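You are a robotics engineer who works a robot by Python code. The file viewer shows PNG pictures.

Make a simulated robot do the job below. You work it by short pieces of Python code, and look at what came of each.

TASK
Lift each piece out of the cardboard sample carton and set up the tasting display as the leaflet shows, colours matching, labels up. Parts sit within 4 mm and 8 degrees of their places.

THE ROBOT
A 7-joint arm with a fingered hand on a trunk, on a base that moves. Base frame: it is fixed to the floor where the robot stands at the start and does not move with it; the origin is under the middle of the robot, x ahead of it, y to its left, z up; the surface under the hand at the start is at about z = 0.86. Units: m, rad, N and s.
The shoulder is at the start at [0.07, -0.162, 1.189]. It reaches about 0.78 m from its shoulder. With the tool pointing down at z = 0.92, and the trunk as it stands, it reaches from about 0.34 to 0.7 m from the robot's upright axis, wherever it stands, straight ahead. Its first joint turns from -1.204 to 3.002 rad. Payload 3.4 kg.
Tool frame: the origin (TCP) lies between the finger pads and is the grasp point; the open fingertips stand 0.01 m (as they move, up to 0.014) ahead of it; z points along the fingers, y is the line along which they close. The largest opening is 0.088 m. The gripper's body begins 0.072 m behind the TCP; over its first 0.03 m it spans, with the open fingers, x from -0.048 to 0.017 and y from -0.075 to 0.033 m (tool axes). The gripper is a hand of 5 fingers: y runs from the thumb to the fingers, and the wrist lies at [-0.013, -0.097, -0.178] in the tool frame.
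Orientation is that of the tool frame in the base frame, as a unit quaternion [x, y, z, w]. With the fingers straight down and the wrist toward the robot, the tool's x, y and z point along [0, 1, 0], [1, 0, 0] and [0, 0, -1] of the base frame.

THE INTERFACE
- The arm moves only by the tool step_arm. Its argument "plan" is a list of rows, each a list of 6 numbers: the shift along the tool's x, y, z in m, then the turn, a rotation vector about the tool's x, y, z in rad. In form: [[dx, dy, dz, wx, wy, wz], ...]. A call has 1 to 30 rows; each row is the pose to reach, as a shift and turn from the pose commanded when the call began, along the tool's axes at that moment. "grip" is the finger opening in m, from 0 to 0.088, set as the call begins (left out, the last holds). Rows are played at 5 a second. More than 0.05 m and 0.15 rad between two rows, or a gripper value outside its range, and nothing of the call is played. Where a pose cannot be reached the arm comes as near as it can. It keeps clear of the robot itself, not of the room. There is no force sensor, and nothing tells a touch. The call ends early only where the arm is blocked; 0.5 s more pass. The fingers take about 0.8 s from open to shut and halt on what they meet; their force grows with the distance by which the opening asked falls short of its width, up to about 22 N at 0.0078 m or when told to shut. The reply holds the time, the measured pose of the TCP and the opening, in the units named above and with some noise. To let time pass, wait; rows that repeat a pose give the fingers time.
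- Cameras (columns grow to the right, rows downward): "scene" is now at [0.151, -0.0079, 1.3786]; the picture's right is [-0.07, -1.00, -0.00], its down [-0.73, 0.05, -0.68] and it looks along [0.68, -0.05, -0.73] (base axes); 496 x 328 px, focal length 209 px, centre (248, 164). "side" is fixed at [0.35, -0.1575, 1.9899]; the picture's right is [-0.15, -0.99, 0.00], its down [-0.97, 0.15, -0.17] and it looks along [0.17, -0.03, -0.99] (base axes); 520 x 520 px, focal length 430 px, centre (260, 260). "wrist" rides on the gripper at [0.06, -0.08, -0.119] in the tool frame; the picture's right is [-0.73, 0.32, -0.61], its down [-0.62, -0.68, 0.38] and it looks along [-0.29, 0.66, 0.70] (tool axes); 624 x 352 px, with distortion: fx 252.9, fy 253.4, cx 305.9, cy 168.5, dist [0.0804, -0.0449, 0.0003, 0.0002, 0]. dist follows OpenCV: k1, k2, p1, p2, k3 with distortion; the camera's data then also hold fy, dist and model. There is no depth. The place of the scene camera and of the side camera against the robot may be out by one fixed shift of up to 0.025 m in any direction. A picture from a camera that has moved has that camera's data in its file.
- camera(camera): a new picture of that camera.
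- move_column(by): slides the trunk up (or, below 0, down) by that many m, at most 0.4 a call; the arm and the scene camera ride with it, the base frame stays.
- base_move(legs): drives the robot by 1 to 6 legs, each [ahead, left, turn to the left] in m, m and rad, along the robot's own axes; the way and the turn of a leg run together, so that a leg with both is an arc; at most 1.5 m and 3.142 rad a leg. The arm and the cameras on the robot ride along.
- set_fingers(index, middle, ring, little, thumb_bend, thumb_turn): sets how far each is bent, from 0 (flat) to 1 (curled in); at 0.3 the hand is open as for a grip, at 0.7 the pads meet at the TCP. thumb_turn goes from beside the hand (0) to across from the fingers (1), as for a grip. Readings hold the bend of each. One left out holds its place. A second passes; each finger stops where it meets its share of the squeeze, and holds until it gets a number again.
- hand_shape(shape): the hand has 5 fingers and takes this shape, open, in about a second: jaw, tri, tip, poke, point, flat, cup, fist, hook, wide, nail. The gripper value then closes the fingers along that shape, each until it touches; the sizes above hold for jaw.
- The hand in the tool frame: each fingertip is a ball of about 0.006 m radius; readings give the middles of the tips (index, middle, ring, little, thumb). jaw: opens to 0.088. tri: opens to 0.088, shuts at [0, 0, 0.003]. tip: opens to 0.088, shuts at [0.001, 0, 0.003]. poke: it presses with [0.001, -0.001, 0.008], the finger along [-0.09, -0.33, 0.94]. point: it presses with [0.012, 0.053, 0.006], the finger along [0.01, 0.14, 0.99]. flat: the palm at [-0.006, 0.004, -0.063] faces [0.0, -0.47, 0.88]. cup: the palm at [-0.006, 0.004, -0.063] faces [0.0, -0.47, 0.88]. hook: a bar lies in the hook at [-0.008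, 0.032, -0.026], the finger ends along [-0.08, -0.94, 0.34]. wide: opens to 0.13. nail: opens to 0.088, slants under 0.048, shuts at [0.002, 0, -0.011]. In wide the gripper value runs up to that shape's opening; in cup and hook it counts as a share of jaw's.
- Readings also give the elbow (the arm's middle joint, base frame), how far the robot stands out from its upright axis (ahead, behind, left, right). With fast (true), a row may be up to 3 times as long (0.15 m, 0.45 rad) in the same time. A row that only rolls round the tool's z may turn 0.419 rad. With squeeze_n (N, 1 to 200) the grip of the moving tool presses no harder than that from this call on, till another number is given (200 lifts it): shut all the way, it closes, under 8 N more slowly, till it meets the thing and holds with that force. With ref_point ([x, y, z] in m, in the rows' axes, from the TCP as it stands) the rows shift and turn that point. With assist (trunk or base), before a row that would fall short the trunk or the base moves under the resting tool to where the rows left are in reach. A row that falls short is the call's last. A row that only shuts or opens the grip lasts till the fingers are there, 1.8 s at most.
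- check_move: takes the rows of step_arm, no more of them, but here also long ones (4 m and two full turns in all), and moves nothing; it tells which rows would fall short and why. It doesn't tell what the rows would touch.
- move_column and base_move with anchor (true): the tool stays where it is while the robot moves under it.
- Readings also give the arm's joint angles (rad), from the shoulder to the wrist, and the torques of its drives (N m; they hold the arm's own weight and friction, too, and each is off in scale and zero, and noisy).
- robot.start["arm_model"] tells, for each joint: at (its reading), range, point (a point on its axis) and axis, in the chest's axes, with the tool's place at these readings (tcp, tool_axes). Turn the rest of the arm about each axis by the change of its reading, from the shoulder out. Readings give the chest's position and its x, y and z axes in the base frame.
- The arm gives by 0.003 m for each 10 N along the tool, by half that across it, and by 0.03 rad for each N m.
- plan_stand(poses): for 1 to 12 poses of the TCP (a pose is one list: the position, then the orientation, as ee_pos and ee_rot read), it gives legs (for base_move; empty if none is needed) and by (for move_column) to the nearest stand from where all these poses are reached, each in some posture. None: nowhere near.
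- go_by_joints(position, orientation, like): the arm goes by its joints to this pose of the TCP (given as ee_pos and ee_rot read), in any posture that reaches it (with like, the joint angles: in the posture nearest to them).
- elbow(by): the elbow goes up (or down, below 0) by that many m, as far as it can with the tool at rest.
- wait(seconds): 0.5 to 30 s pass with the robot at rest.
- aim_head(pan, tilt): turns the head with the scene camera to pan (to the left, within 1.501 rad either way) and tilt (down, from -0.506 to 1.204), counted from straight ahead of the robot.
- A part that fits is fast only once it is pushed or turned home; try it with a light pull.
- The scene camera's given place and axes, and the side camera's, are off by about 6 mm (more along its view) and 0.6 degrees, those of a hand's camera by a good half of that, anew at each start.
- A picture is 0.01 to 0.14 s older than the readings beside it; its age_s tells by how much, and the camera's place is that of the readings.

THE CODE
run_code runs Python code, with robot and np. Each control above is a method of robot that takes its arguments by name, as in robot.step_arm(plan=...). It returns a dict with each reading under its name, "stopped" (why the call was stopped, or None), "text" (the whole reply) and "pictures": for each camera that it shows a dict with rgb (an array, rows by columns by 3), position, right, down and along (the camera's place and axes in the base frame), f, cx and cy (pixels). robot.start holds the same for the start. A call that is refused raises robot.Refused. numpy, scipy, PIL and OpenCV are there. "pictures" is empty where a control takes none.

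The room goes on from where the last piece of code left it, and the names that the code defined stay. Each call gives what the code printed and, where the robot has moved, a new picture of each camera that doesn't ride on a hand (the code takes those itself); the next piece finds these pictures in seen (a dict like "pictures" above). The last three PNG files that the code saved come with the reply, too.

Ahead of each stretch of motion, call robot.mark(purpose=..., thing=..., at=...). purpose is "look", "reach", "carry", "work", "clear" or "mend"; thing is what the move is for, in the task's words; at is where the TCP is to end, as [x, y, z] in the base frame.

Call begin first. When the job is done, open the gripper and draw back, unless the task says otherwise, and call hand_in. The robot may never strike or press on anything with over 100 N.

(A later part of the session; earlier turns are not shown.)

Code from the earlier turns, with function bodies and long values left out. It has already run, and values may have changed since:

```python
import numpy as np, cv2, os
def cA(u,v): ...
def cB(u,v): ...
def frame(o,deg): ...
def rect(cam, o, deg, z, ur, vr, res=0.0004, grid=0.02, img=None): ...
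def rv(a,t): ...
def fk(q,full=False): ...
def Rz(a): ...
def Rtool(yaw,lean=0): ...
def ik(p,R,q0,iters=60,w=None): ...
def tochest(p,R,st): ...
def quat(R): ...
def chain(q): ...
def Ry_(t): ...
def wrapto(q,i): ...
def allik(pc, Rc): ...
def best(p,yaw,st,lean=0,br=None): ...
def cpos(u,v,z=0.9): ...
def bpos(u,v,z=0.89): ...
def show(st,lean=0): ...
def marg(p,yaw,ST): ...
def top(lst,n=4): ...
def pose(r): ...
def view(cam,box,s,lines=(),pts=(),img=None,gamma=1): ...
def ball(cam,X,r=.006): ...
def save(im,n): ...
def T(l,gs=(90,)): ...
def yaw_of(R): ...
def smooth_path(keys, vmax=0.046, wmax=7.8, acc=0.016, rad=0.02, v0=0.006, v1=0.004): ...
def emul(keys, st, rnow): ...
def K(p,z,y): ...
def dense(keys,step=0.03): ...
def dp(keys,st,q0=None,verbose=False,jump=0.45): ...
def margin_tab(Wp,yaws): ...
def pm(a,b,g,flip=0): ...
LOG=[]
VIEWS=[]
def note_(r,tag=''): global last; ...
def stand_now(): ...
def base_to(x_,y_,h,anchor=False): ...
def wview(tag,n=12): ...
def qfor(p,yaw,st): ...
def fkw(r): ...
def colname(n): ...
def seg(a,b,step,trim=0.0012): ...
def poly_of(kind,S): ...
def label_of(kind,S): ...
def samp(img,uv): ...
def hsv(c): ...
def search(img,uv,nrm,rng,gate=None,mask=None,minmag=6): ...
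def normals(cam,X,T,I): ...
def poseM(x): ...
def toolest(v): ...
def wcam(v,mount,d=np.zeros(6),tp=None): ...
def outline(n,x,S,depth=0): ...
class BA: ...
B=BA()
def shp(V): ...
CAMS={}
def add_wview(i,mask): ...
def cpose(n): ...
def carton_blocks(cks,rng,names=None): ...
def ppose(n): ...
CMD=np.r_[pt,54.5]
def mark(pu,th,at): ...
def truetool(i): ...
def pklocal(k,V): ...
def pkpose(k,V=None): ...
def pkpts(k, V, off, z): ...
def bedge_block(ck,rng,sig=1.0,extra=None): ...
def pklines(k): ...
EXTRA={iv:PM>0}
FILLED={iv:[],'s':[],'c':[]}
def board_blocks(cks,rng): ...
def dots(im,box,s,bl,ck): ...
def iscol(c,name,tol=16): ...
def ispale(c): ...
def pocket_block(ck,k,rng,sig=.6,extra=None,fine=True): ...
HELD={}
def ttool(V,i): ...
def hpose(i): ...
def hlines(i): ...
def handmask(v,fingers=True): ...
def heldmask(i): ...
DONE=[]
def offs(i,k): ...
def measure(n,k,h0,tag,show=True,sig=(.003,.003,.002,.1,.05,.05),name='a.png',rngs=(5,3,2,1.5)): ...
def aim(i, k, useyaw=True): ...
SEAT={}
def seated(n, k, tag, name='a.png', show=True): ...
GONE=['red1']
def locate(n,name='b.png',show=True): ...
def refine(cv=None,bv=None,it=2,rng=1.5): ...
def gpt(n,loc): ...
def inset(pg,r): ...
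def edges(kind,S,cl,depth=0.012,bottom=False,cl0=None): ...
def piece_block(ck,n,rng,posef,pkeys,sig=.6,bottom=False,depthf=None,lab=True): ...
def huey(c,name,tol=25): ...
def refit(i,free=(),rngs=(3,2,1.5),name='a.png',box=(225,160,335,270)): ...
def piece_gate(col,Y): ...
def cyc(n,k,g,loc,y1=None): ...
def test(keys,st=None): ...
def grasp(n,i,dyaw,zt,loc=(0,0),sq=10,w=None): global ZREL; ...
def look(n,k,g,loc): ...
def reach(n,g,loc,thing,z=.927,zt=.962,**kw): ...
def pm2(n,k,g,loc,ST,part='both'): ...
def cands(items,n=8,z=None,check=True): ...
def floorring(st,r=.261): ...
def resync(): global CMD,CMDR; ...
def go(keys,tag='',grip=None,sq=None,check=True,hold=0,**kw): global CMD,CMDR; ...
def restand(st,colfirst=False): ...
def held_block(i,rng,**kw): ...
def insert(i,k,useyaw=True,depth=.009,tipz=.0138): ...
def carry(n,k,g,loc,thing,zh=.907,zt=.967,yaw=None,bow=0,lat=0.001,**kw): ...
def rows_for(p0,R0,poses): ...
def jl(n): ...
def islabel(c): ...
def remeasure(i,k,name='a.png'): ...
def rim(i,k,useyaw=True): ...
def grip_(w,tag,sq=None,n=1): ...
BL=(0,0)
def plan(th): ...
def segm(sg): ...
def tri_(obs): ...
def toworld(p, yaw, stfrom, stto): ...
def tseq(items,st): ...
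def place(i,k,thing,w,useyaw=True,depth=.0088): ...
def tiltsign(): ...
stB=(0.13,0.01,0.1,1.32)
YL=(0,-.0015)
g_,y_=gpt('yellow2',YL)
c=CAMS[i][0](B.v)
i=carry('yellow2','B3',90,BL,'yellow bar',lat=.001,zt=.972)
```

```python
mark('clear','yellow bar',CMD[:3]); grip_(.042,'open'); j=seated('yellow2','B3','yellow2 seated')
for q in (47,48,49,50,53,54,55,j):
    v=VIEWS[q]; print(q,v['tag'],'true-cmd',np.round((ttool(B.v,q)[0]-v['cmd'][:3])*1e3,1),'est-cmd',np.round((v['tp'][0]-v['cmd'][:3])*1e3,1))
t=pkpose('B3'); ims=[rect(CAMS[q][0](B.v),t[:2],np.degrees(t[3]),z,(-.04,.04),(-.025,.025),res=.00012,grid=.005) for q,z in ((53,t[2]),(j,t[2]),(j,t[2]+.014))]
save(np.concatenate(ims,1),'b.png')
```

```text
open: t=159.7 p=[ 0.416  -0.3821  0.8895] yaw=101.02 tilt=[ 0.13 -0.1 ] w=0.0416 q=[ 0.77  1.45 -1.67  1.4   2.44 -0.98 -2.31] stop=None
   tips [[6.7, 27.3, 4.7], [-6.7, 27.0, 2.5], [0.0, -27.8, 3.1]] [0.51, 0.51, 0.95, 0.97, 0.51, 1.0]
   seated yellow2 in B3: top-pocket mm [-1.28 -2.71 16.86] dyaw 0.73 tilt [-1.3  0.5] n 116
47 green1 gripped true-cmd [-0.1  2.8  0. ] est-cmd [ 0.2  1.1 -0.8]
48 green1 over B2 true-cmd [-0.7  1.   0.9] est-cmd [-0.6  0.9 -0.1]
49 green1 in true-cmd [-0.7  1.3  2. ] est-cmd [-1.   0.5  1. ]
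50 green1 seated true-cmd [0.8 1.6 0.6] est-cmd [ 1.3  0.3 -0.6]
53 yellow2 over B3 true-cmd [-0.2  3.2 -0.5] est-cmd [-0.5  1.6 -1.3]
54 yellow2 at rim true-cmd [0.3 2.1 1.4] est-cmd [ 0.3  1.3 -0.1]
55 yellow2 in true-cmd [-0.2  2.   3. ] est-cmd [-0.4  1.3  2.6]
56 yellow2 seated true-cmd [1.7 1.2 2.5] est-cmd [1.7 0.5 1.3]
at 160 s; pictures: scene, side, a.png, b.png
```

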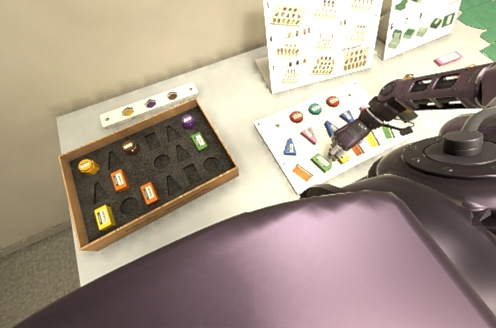

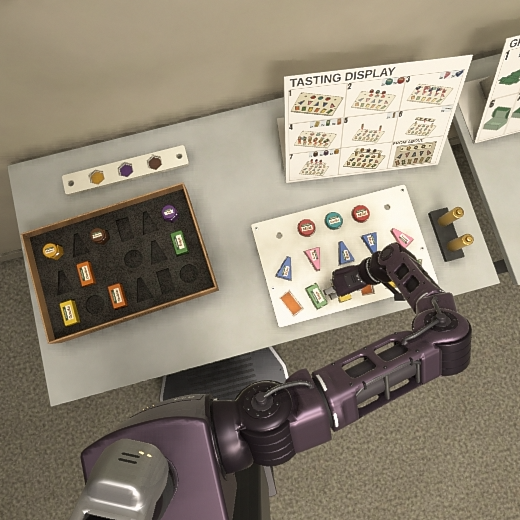

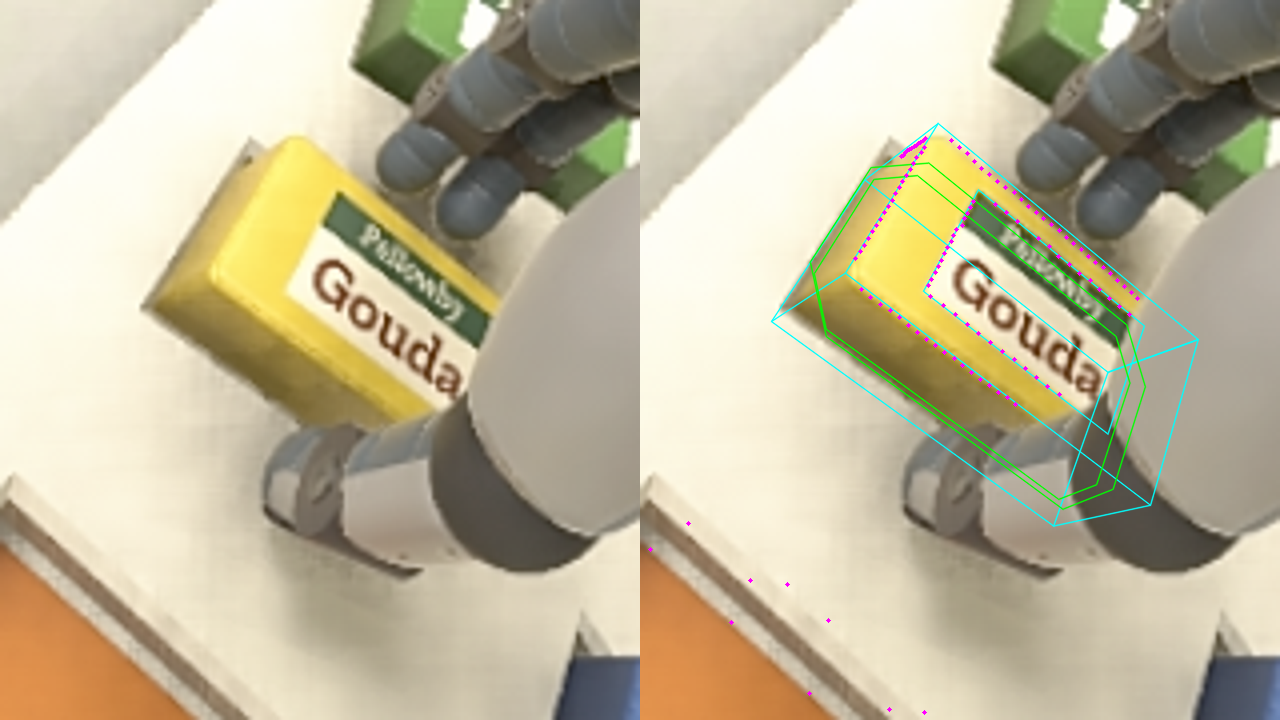

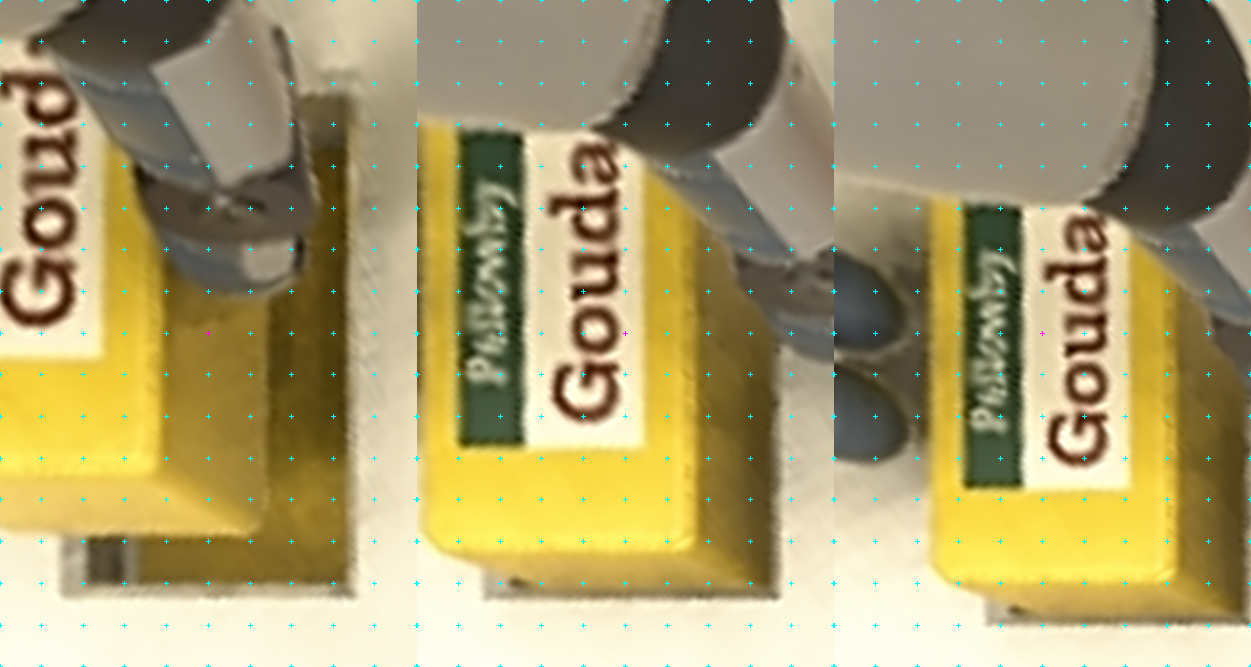

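```python
def rim(i,k,useyaw=True):
    a,zb=aim(i,k,useyaw); dz=CMD[2]-a[2]
    go([a+[0,0,.003+(dz-.003)*.55,0],a+[0,0,.003,0]],'rim',vmax=.0035,rad=.002,v0=.003,v1=.003)
    return measure(HELD[i],k,B.v['h%d'%i],HELD[i]+' at rim',sig=(.002,.002,.0003,.05,.03,.03),show=False,rngs=(2,1.5))
def insert(i,k,useyaw=True,depth=.009,tipz=.0138,near=.0003):
    a,zb=aim(i,k,useyaw); zt=max(zb+tipz,a[2]-depth); a[:2]+=near*Rtool(a[3])[:2,0]
    go([a+[0,0,min(.001,(CMD[2]-a[2])*.5),0],[a[0],a[1],zt,a[3]]],'in',vmax=.004,rad=.002,v0=.0035,v1=.003)
    dt=np.array(last['joint torques'])-LOG[-2][1]['joint torques']; print('   dtorque',np.round(dt,2),'planned depth',round((a[2]-zt)*1e3,1))
    j=measure(HELD[i],k,B.v['h%d'%i],HELD[i]+' in',show=True,name='c.png',rngs=(3,1.5),sig=(.002,.002,.0006,.05,.05,.05)); bot,t,dy,tilt=offs(j,k)
    assert t[2]-bot[2]>min(.005,a[2]-zt-.002) and np.abs(dt[:4]).max()<2.5 and np.abs(tilt).max()<7,'not in'
    return j
def place(i,k,thing,w,useyaw=True,depth=.0088):
    n=HELD[i]; bot,t,dy,tilt=offs(i,k); assert np.abs(tilt).max()<4 and np.linalg.norm((t[:3]-bot)[:2])<.008
    i=rim(i,k,useyaw)
    insert(i,k,useyaw,depth)
    mark('clear',thing,CMD[:3]); grip_(w,'open'); seated(n,k,n+' seated')
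    hp=SEAT[k][1]; assert abs(hp[2]-pkpose(k)[2]-(.012 if k[0]=='R' else .014))<.0018,'not flat'
def carry(n,k,g,loc,thing,zh=.908,zt=.967,yaw=None,bow=0,lat=0.001,**kw):
    if n not in GONE: GONE.append(n)
    t=pkpose(k); y1=np.degrees(t[3])+g if yaw is None else yaw
    p1=t[:2]+(Rz(t[3])@[loc[0],loc[1],0])[:2]+lat*np.array([np.cos(np.radians(y1)),np.sin(np.radians(y1))])-OFFXY
    mark('carry',thing,[p1[0],p1[1],t[2]+.014])
    mid=[[(CMD[0]+p1[0])/2+bow,(CMD[1]+p1[1])/2,zt,(CMD[3]+y1)/2]] if bow else []
    up_=[[CMD[0],CMD[1],zt,CMD[3]]] if CMD[2]<zt-.02 else []
    go(up_+mid+[[p1[0],p1[1],zt-.017,y1],[p1[0],p1[1],zh,y1]],'carry',rad=[.022]*len(up_)+[.1]*len(mid)+[.022],**kw)
    return look(n,k,g,loc)
OFFXY=np.array([.0007,.002])
i=reach('orange1',90,BL,'orange bar')
grasp('orange1',i,90,.904,BL)
assert .022<last['gripper_width']<.032
i=carry('orange1','B4',90,BL,'orange bar')
```

```text
hover: t=164.5 p=[0.4861 0.1848 0.9286] yaw=99.64 tilt=[ 0.02 -0.23] w=0.0421 q=[ 1.05  0.22 -1.64  1.61  1.22 -0.79 -0.29] stop=None
   rows 18 ee-cmd [0.6 2.6 1.6] fk-cmd [-1.1  2.3  0.6] dyaw 0.1 chest z 1.316
view 57: orange1 [0.4855 0.1826 0.9051] 9.8 d [-0.   1.3  0.2 -0.1  0.2 -0. ] true-cmd [-0.4  3.9  1.5] n [('yellow1', 70), ('orange1', 110)] res 0.14
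down: t=165.6 p=[0.4849 0.179  0.9046] yaw=99.64 tilt=[ 0.02 -0.23] w=0.0421 q=[ 1.    0.23 -1.66  1.55  1.22 -0.75 -0.35] stop=None
   rows 3 ee-cmd [-0.9  0.3  1.4] fk-cmd [-0.3  0.4  0.4] dyaw -0.12 chest z 1.316
   dtorque [ 0.12 -0.1  -0.14  0.29 -0.06  0.02  0.03]
shut: t=167.1 p=[0.4852 0.1791 0.9041] yaw=99.64 tilt=[ 0.02 -0.23] w=0.0244 q=[ 1.    0.23 -1.66  1.55  1.22 -0.75 -0.35] stop=None
   tips [[6.4, 18.7, 4.2], [-7.0, 19.3, 3.2], [1.3, -18.8, 2.6]] [0.58, 0.58, 0.99, 0.99, 0.59, 1.0]
   gripped: true [0.4851 0.1805 0.9043] true-cmd [-0.7  1.8  1.1] zrel 0.8 sd 0.44
carry: t=172.0 p=[ 0.4218 -0.4477  0.9108] yaw=91.49 tilt=[-0.23 -0.23] w=0.0247 q=[ 0.76  1.47 -1.66  1.15  2.6  -1.14 -2.39] stop=None
   rows 19 ee-cmd [-0.7  1.7  2.8] fk-cmd [-2.2  2.1  2.5] dyaw -0.12 chest z 1.3188
view 59: h [-2.  -1.1  1.1] [-89.7   1.7  -0.2] n 130 res 0.15 | d [ 0.9  1.   0.5  0.9  0.  -0.1] n 158 res 0.16
   pocket-piece mm [  0.77  -0.31 -13.94] dyaw -0.15 tilt [ 1.9 -0.1] true-cmd [-0.4  3.3  3.2]
   tips [[7.3, 17.7, 3.3], [-6.7, 18.1, 3.8], [1.0, -19.2, 2.8]]
at 172 s; pictures: scene, side, b.png, a.png
```

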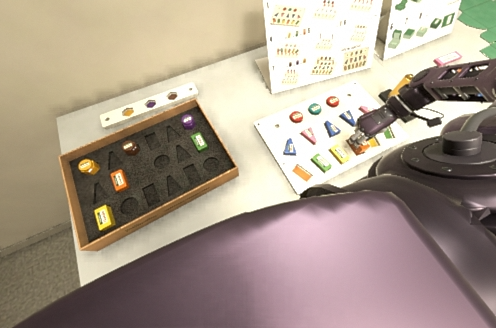

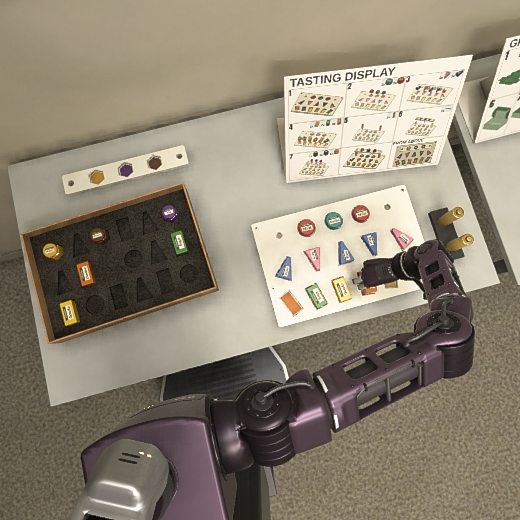

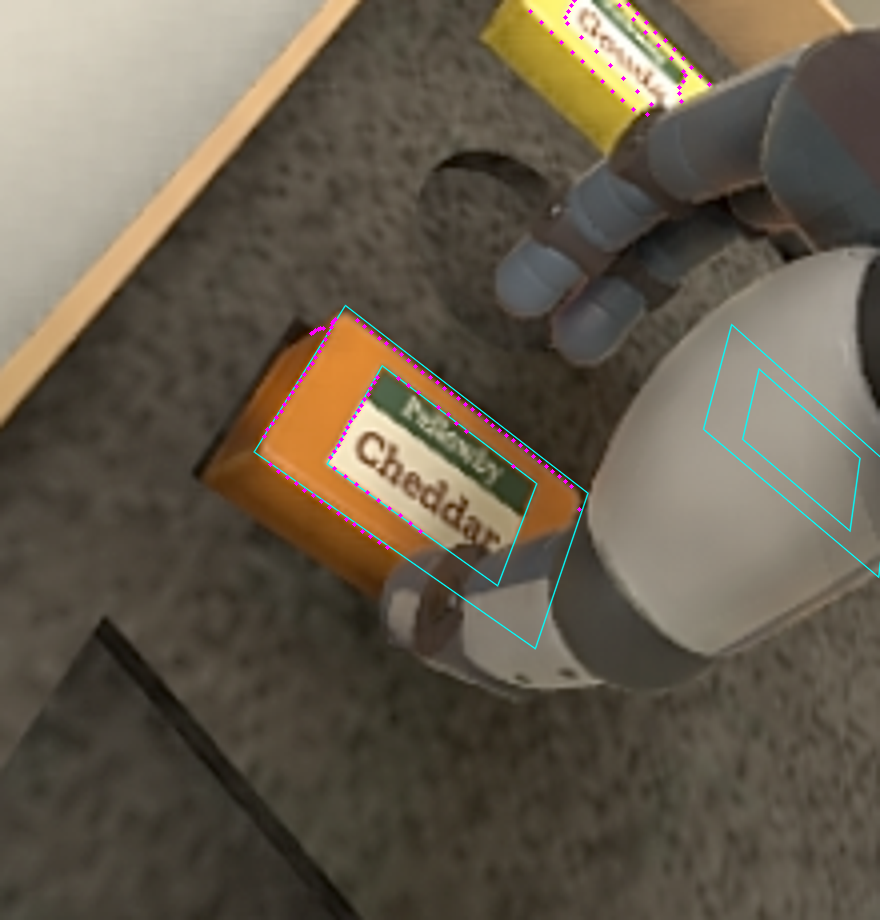

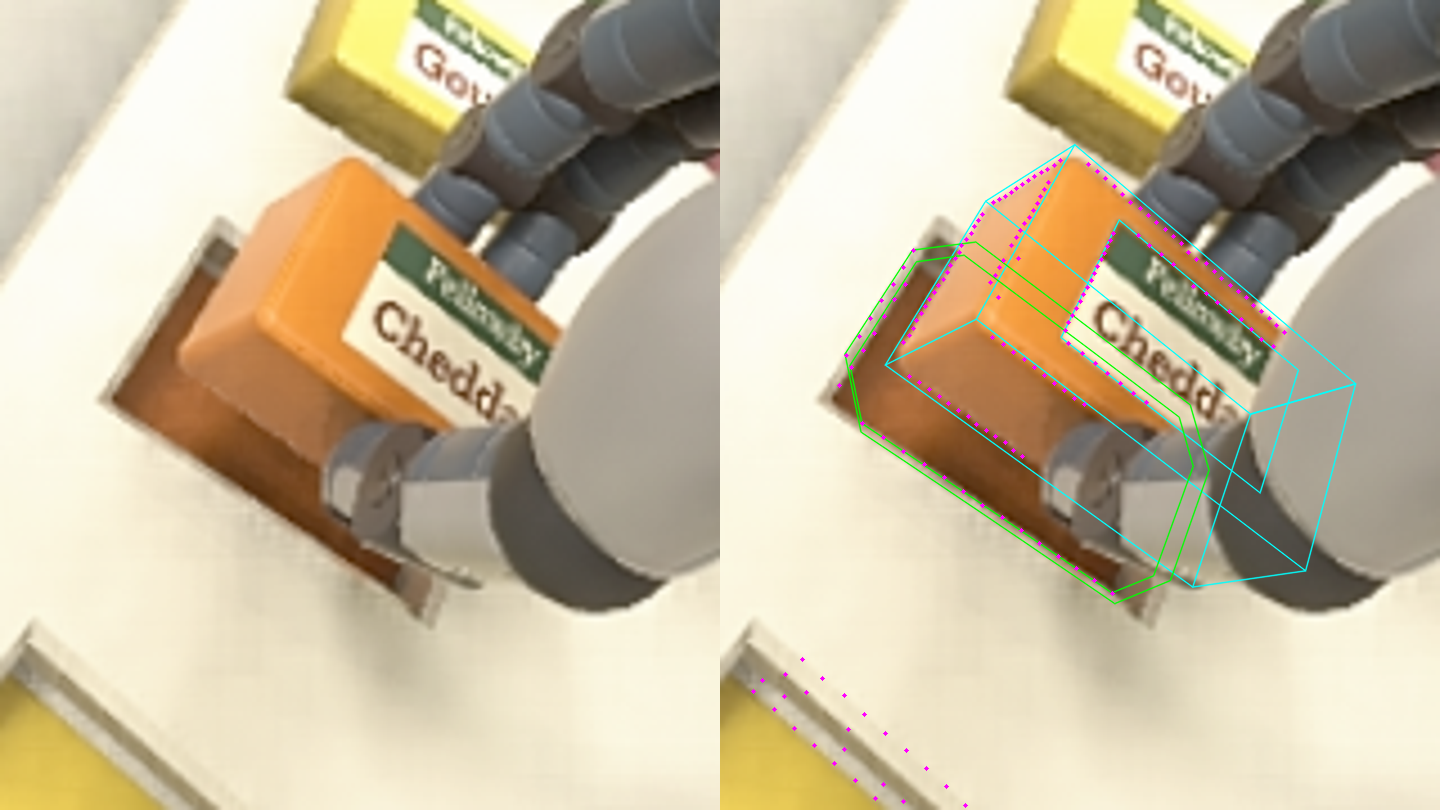

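```python
def place(i,k,thing,w,useyaw=True,depth=.0088,near=.0005):
    n=HELD[i]; bot,t,dy,tilt=offs(i,k); assert np.abs(tilt).max()<4 and np.linalg.norm((t[:3]-bot)[:2])<.008
    i=rim(i,k,useyaw)
    insert(i,k,useyaw,depth,near=near)
    mark('clear',thing,CMD[:3]); grip_(w,'open'); seated(n,k,n+' seated')
    hp=SEAT[k][1]; assert abs(hp[2]-pkpose(k)[2]-(.012 if k[0]=='R' else .014))<.0018,'not flat'
place(i,'B4','orange bar',.042,near=.0007)
i=reach('orange2',90,BL,'orange bar')
grasp('orange2',i,90,.904,BL)
assert .022<last['gripper_width']<.032
i=carry('orange2','B1',90,BL,'orange bar',zh=.907)
```

```text
rim: t=173.1 p=[ 0.423  -0.4481  0.8987] yaw=91.49 tilt=[-0.23 -0.12] w=0.0247 q=[ 0.74  1.43 -1.66  1.09  2.62 -1.14 -2.42] stop=None
   rows 4 ee-cmd [-0.3  1.6  1.6] fk-cmd [-1.3  1.4  1.1] dyaw 0.04 chest z 1.3188
view 60: h [-2.  -1.1  1.1] [-89.5   1.9  -0.3] n 129 res 0.14 | d [ 0.4  1.2  0.5  0.7 -0.1  0.2] n 153 res 0.15
   pocket-piece mm [-0.15  0.35 -1.54] dyaw -0.42 tilt [ 2.  -0.3] true-cmd [-0.2  2.8  1.7]
in: t=174.0 p=[ 0.4224 -0.4485  0.8883] yaw=91.03 tilt=[ 0.23 -0.11] w=0.0247 q=[ 0.71  1.41 -1.66  1.07  2.66 -1.12 -2.45] stop=None
   rows 3 ee-cmd [-0.1  0.9  1.6] fk-cmd [-1.8  1.4  2.5] dyaw -0.1 chest z 1.3188
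   dtorque [ 0.12 -0.05 -0.14  0.19  0.03 -0.05 -0.02] planned depth 8.8
view 61: h [-2.  -0.8  1.3] [-90.5   1.2  -0.2] n 101 res 0.15 | d [ 0.6  1.   0.7  0.7  0.4 -0.9] n 136 res 0.15
   pocket-piece mm [0.47 0.52 7.48] dyaw 1.16 tilt [ 1.  -0.1] true-cmd [-0.2  2.4  2.9]
open: t=175.3 p=[ 0.4225 -0.4492  0.8889] yaw=91.03 tilt=[ 0.34 -0.11] w=0.0418 q=[ 0.71  1.41 -1.66  1.06  2.66 -1.12 -2.45] stop=None
   tips [[6.7, 27.9, 3.7], [-7.5, 27.2, 2.2], [0.9, -28.1, 3.0]] [0.5, 0.51, 0.96, 0.98, 0.51, 1.0]
   seated orange1 in B4: top-pocket mm [-0.21 -2.4  15.95] dyaw 0.87 tilt [-0.8  0.1] n 108
Traceback (most recent call last):
  File "code73", line 8, in <module>
    place(i,'B4','orange bar',.042,near=.0007)
    ~~~~~^^^^^^^^^^^^^^^^^^^^^^^^^^^^^^^^^^^^^
  File "code73", line 7, in place
    hp=SEAT[k][1]; assert abs(hp[2]-pkpose(k)[2]-(.012 if k[0]=='R' else .014))<.0018,'not flat'
                          ^^^^^^^^^^^^^^^^^^^^^^^^^^^^^^^^^^^^^^^^^^^^^^^^^^^^^^^^^^^
AssertionError: not flat
at 175 s; pictures: scene, side, c.png, a.png
```

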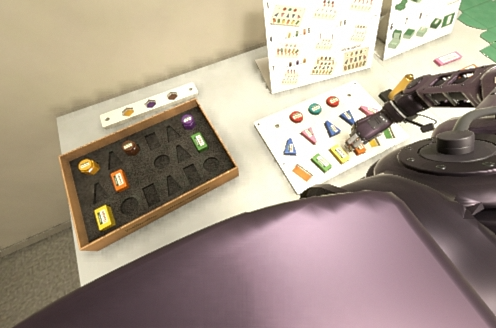

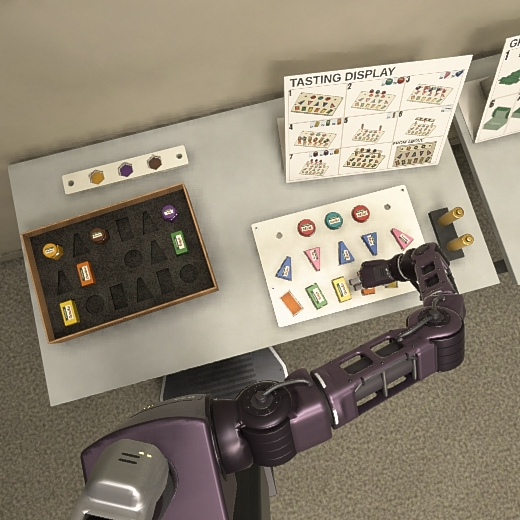

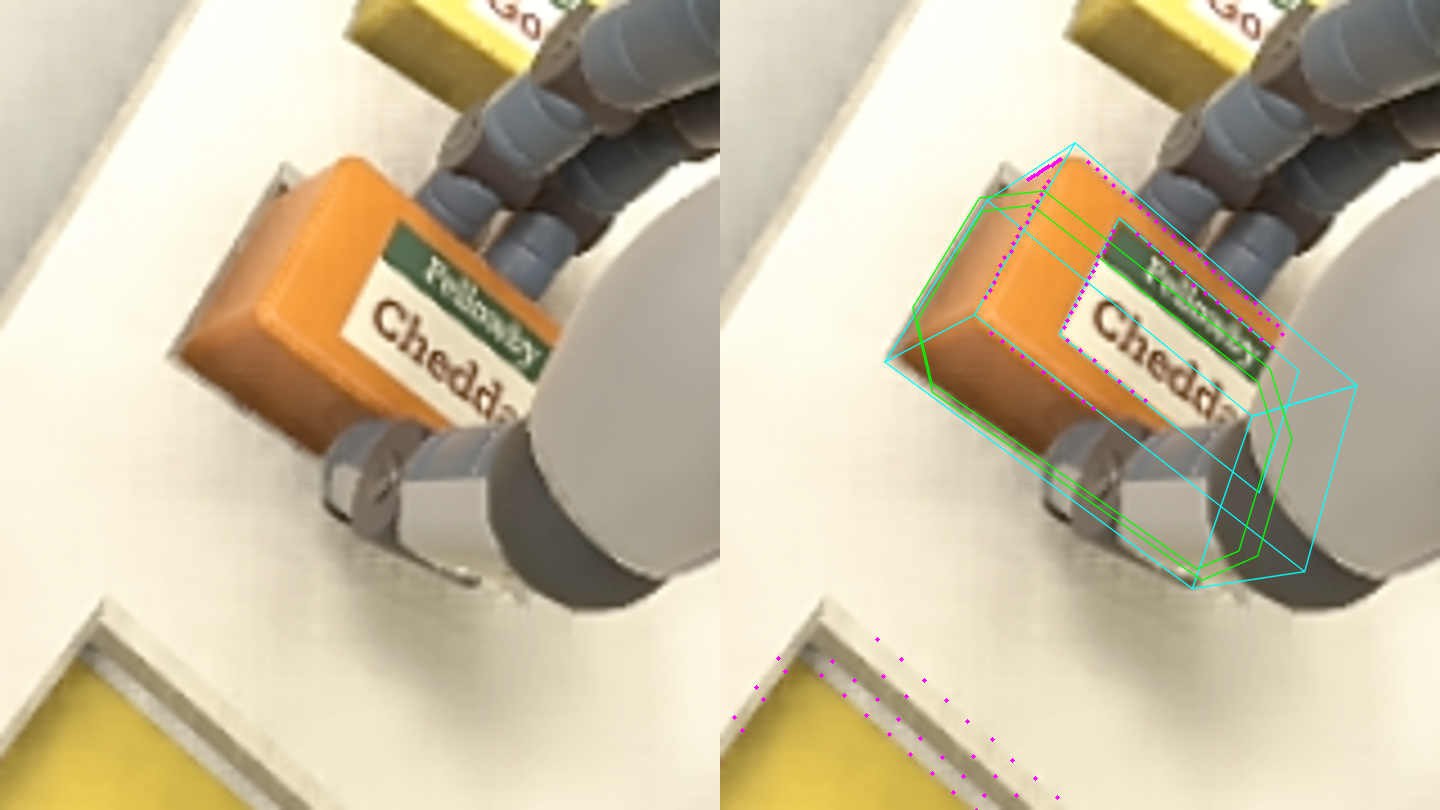

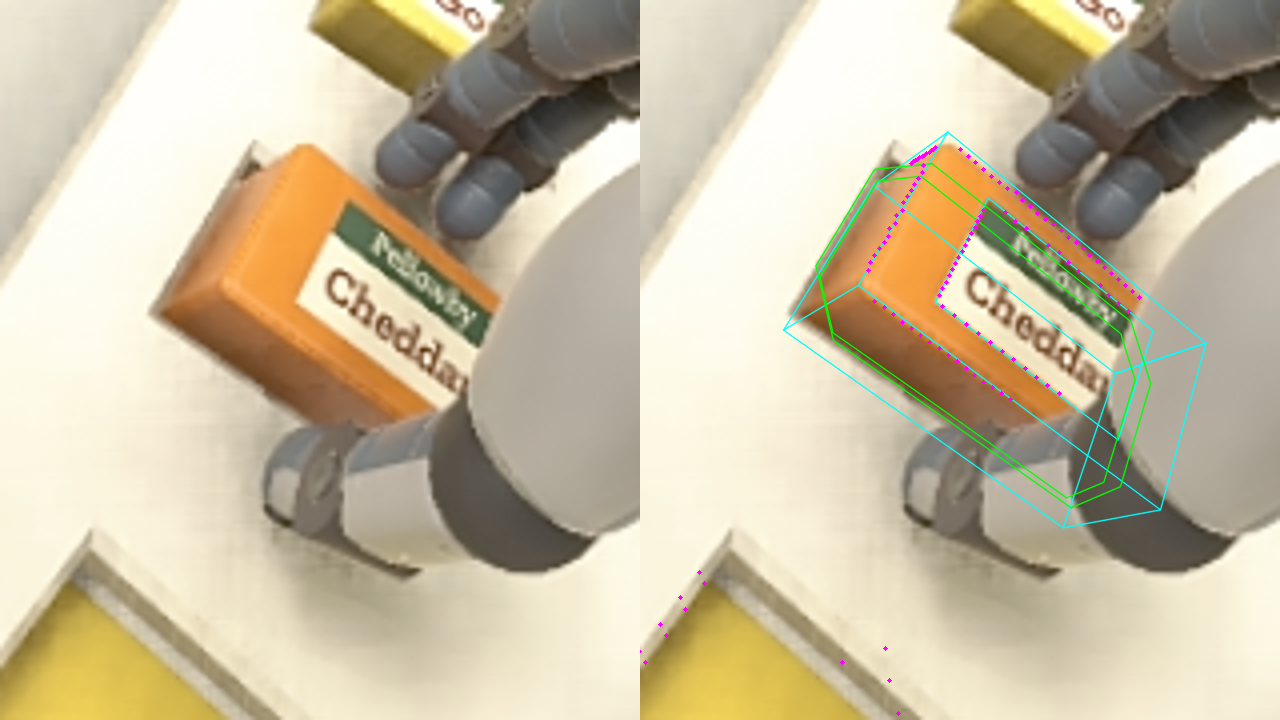

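```python
def flatfit(n,k,cks,top=None,rngs=(3,1.5),free_tilt=True):
    top=(.012 if k[0]=='R' else .014) if top is None else top; key='f'+k; B.add(key,[0,0,top,0,0,0],[.003,.003,.0002,.05,.04,.04])
    def pf(V):
        t=pkpose(k,V); x=V[key]; return poseM(np.r_[t[:3]+Rz(t[3])@x[:3],t[3]+x[3],x[4],x[5]])
    for rng in rngs:
        bl=[b for b in [piece_block(ck,n,rng,pf,[key],depthf=lambda V:.011) for ck in cks] if b]
        for it in range(2): rr=B.step(bl,[key],c=max(1,rng/2))
    x=B.v[key]; print('   flat fit',n,k,np.round(x[:3]*1e3,2),np.round(np.degrees(x[3:]),1),'n',sum(map(len,rr)),'res',np.round(np.median(np.abs(np.concatenate(rr))),2)); return x
for n,k,cks in (('green1','B2',[50]),('yellow2','B3',[56]),('yellow2','B3',[56,59,60]),('orange1','B4',[62])): x_=flatfit(n,k,cks)
def place(i,k,thing,w,useyaw=True,depth=.0088,near=.0005):
    n=HELD[i]; bot,t,dy,tilt=offs(i,k); assert np.abs(tilt).max()<4 and np.linalg.norm((t[:3]-bot)[:2])<.008
    i=rim(i,k,useyaw)
    insert(i,k,useyaw,depth,near=near)
    mark('clear',thing,CMD[:3]); grip_(w,'open'); j=seated(n,k,n+' seated'); x=flatfit(n,k,[j])
    assert np.abs(x[:2]).max()<.0016 and np.abs(x[4:]).max()<.04,'not flat'
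assert np.abs(x_[:2]).max()<.0016
i=reach('orange2',90,BL,'orange bar')
grasp('orange2',i,90,.904,BL)
assert .022<last['gripper_width']<.032
i=carry('orange2','B1',90,BL,'orange bar',zh=.907)
```

```text
flat fit green1 B2 [-0.3   0.05 13.99] [-0.1  0.3  0.5] n 120 res 0.18
   flat fit yellow2 B3 [-0.91 -0.56 14.03] [0.2 0.8 0.4] n 118 res 0.16
   flat fit yellow2 B3 [-0.96 -0.72 14.45] [-0.3  0.9  0.3] n 330 res 0.2
   flat fit orange1 B4 [ 0.38 -1.09 14.02] [-0.6  0.7 -0.3] n 107 res 0.17
hover: t=180.5 p=[0.553  0.2535 0.927 ] yaw=99.40 tilt=[-0.1  -0.12] w=0.0418 q=[ 1.05 -0.08 -1.52  1.02  1.47 -0.85 -0.7 ] stop=None
   rows 21 ee-cmd [-0.5 -1.4  0. ] fk-cmd [-1.  -0.2  0.7] dyaw -0.34 chest z 1.3193
view 63: orange2 [0.5535 0.2551 0.9051] 9.8 d [-0.9  0.3 -0.1 -1.  -0.1  0. ] true-cmd [-1.4 -0.3  0.4] n [('orange2', 115), ('yellow1', 191)] res 0.12
down: t=181.4 p=[0.5546 0.2546 0.9037] yaw=99.98 tilt=[-0.21 -0.25] w=0.0418 q=[ 1.   -0.12 -1.5   0.91  1.5  -0.84 -0.81] stop=None
   rows 3 ee-cmd [-0.4 -0.8 -0.1] fk-cmd [-0.9  0.4  1.6] dyaw -0.18 chest z 1.3193
   dtorque [ 0.38 -0.31 -0.33  0.23  0.02 -0.02  0.01]
shut: t=182.9 p=[0.5545 0.2548 0.9033] yaw=99.98 tilt=[-0.21 -0.25] w=0.0256 q=[ 1.   -0.12 -1.5   0.91  1.5  -0.83 -0.81] stop=None
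   tips [[7.3, 18.0, 3.3], [-6.4, 17.9, 3.7], [0.0, -20.2, 1.9]] [0.59, 0.59, 0.98, 0.99, 0.58, 1.0]
   gripped: true [0.554  0.2552 0.904 ] true-cmd [-0.9 -0.2  0.3] zrel 1.1 sd 0.24
carry: t=187.4 p=[ 0.4028 -0.2515  0.9093] yaw=118.60 tilt=[ 0.03 -0.11] w=0.025 q=[ 0.8   1.39 -1.59  1.87  1.96 -0.92 -1.87] stop=None
   rows 17 ee-cmd [ 2.1 -0.9  2.3] fk-cmd [2.2 0.3 2.2] dyaw -0.11 chest z 1.3195
view 65: h [-2.1  0.3  1.2] [-89.9   1.1  -0. ] n 138 res 0.14 | d [-0.6  0.9  0.6 -0.1  0.  -0.4] n 42 res 0.11
   pocket-piece mm [ -0.62   2.52 -12.32] dyaw 0.01 tilt [1.  0.7] true-cmd [1.5 0.9 2.4]
   tips [[8.3, 18.5, 3.0], [-6.4, 17.9, 3.7], [1.3, -20.5, 1.3]]
at 187 s; pictures: scene, side, b.png, a.png
```

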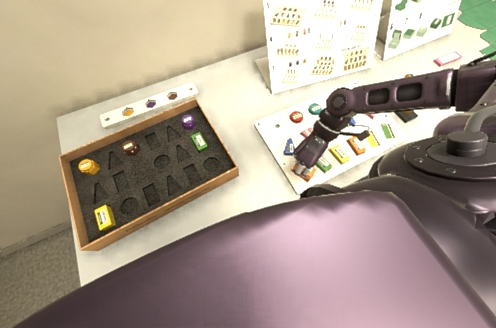

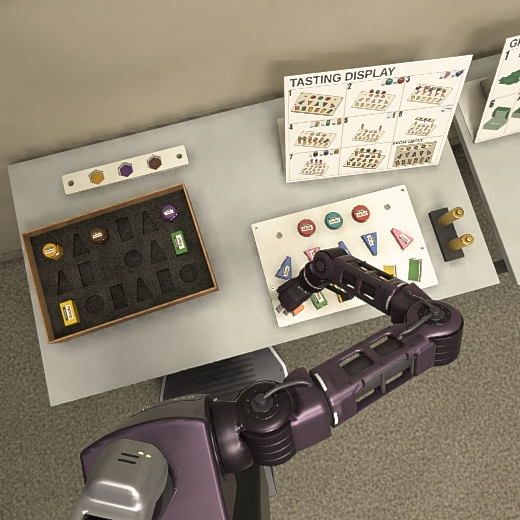

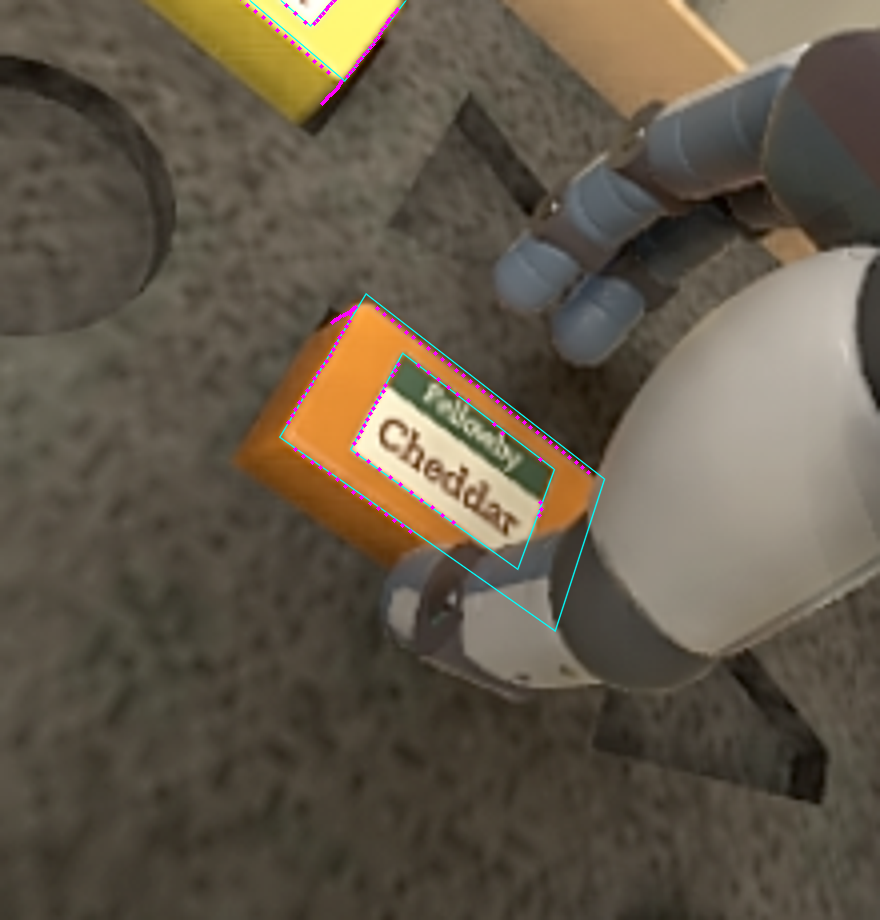

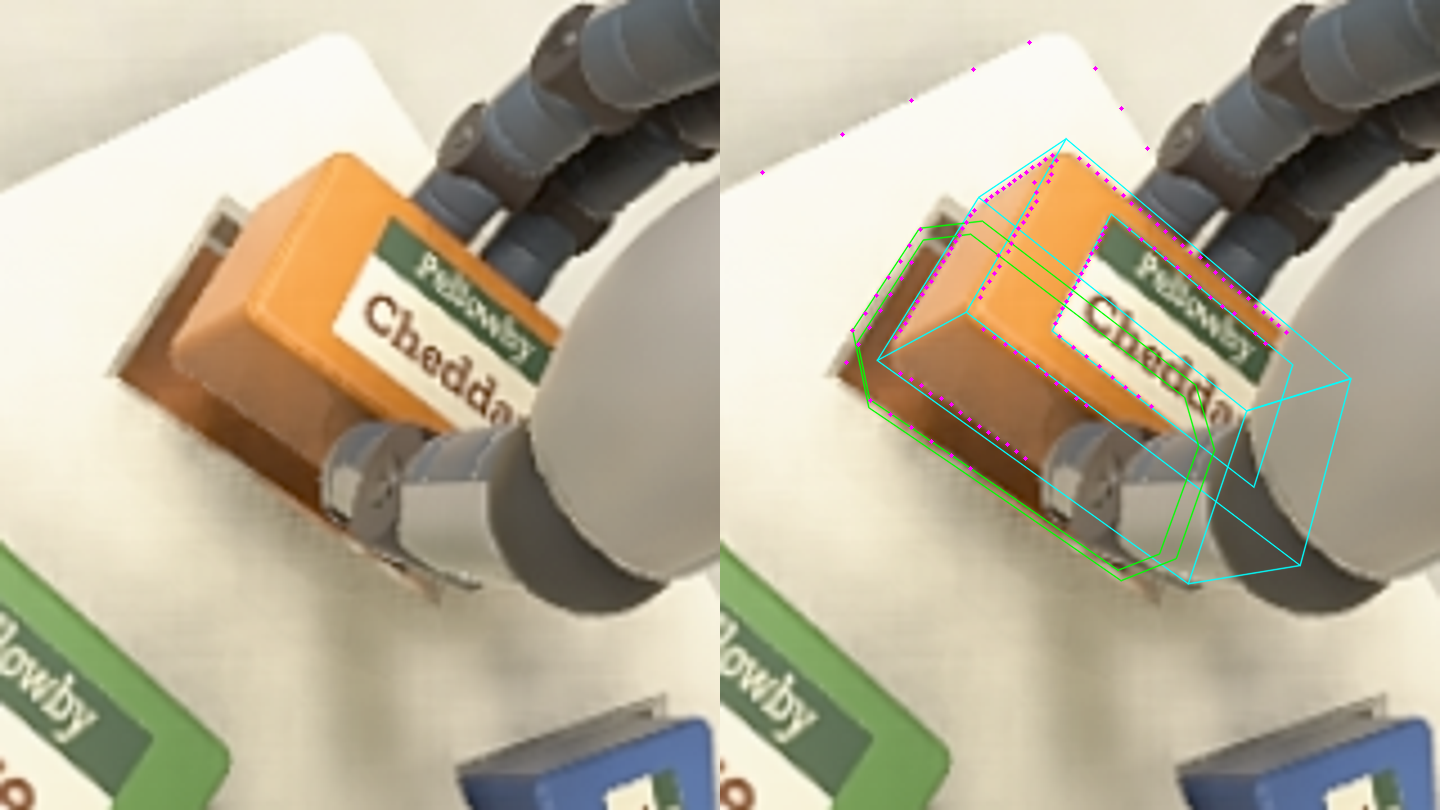

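```python
for k in DONE:
    n=SEAT[k][0]; q=[j for j,v in enumerate(VIEWS) if v['tag']==n+' seated']
    if 'f'+k not in B.v: flatfit(n,k,q)
    B.v['f'+k][4:]=0; B.v['f'+k][2]=.012 if k[0]=='R' else .014
def seatpose(k):
    def pf(V):
        t=pkpose(k,V); x=V['f'+k]; return poseM(np.r_[t[:3]+Rz(t[3])@x[:3],t[3]+x[3],x[4],x[5]])
    return pf
_bb=board_blocks
def board_blocks(cks,rng):
    bl=_bb(cks,rng)
    for ck in cks:
        if isinstance(ck,str): continue
        camf,ks,img,mask=CAMS[ck]; CAMS[ck]=(camf,ks,img,mask|EXTRA[ck] if ck in EXTRA else mask)
        for k in FILLED.get(ck,[]):
            if 'f'+k in B.v and k[0]!='J':
                b=piece_block(ck,SEAT[k][0],min(rng,3),seatpose(k),['f'+k],sig=2.0,depthf=lambda V:.011)
                if b: bl.append(b)
        CAMS[ck]=(camf,ks,img,mask)
    return bl
remeasure(i,'B1')
place(i,'B1','orange bar',.042)
i=reach('yellow1',90,BL,'yellow bar')
```

```text
flat fit red1 R1 [ 0.14  1.7  12.07] [-2.8 -0.4 -0.5] n 132 res 0.14
   flat fit teal R2 [-0.12  1.35 12.04] [ 0.5 -0.7 -0.5] n 125 res 0.11
   flat fit red2 R3 [-1.25  0.77 12.  ] [-0.3 -0.7 -0.1] n 113 res 0.14
   flat fit blue3 W3 [-0.8  -0.72 14.02] [ 0.6 -0.4  0.1] n 137 res 0.2
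   flat fit blue2 W1 [-0.76 -0.56 13.96] [-0.5 -0.7  0.4] n 133 res 0.16
   flat fit blue1 W4 [-0.64 -1.04 13.98] [-0.4  0.7  0.5] n 134 res 0.13
   flat fit pink1 W2 [-0.94  0.19 13.99] [ 0.8 -0.1  0.1] n 121 res 0.13
   flat fit pink2 W5 [ 0.61  0.66 14.04] [-0.1  0.2  0.2] n 136 res 0.12
65 h [-2.07  0.34  1.24] [-89.88   1.1   -0.03] sd [0.26 0.13 0.36] [0.35 0.32 0.4 ] [(np.int64(0), 38, 0.02), (np.int64(1), 30, 0.01), (np.int64(2), 35, 0.0), (np.int64(3), 34, -0.09)] []
[('B1', 20), ('edge', 22), ('blue2', 100), ('green1', 153)] [-0.6539  0.8237  0.5295  0.3512 -0.11   -0.2603] pocket-piece [ -0.6    2.56 -12.3 ] 0.02 [1.  0.7]
rim: t=188.4 p=[ 0.4015 -0.2468  0.9003] yaw=118.60 tilt=[-0.08 -0.14] w=0.025 q=[ 0.78  1.37 -1.59  1.86  1.95 -0.9  -1.87] stop=None
   rows 3 ee-cmd [1.4 1.3 2.6] fk-cmd [2.2 1.5 2.8] dyaw -0.13 chest z 1.3195
view 66: h [-2.1  0.3  1.3] [-89.9   1.1  -0.1] n 136 res 0.13 | d [-1.2 -0.2  0.3  0.3  0.  -0.2] n 274 res 0.18
   pocket-piece mm [ 0.99 -0.61 -3.36] dyaw 0.07 tilt [1.  0.7] true-cmd [0.5 1.5 2.8]
in: t=189.6 p=[ 0.4025 -0.2495  0.8866] yaw=118.60 tilt=[ 0.03 -0.11] w=0.025 q=[ 0.76  1.34 -1.6   1.82  1.96 -0.88 -1.9 ] stop=None
   rows 4 ee-cmd [ 1.9 -0.6  1.1] fk-cmd [1.6 1.1 2. ] dyaw -0.21 chest z 1.3195
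   dtorque [ 0.21  0.17  0.03 -0.19 -0.12  0.05 -0.03] planned depth 8.8
view 67: h [-1.9  0.5  1.2] [-90.1  -0.1  -0.4] n 102 res 0.1 | d [-1.1  1.4  0.5 -0.1 -0.1 -0.3] n 256 res 0.18
   pocket-piece mm [ 0.24 -0.39  9.55] dyaw 0.21 tilt [ 0.1 -0.2] true-cmd [0.5 1.7 2. ]
open: t=190.8 p=[ 0.4026 -0.2497  0.8866] yaw=118.60 tilt=[ 0.03 -0.11] w=0.0425 q=[ 0.76  1.34 -1.6   1.82  1.96 -0.88 -1.9 ] stop=None
   tips [[8.4, 26.9, 3.8], [-7.2, 27.1, 2.8], [0.1, -28.3, 2.0]] [0.51, 0.51, 0.96, 0.97, 0.5, 1.0]
   seated orange2 in B1: top-pocket mm [ 0.28 -0.24 14.41] dyaw 0.25 tilt [ 0.1 -0.3] n 114
   flat fit orange2 B1 [ 0.26 -0.09 14.01] [-0.2  0.4  0.3] n 113 res 0.12
hover: t=194.7 p=[0.4633 0.3054 0.928 ] yaw=99.76 tilt=[-0.22 -0.13] w=0.0426 q=[ 0.95 -0.17 -1.54  1.2   1.15 -0.86 -0.34] stop=None
   rows 17 ee-cmd [1.2 0.9 1. ] fk-cmd [1.3 2.  1.3] dyaw 0.08 chest z 1.3188
view 69: yellow1 [0.4625 0.3038 0.9051] 9.6 d [-0.  -0.2 -0.4 -0.   0.1 -0. ] true-cmd [1.2 1.4 0.8] n [('yellow1', 130)] res 0.1
at 195 s; pictures: scene, side, c.png, a.png, b.png
```

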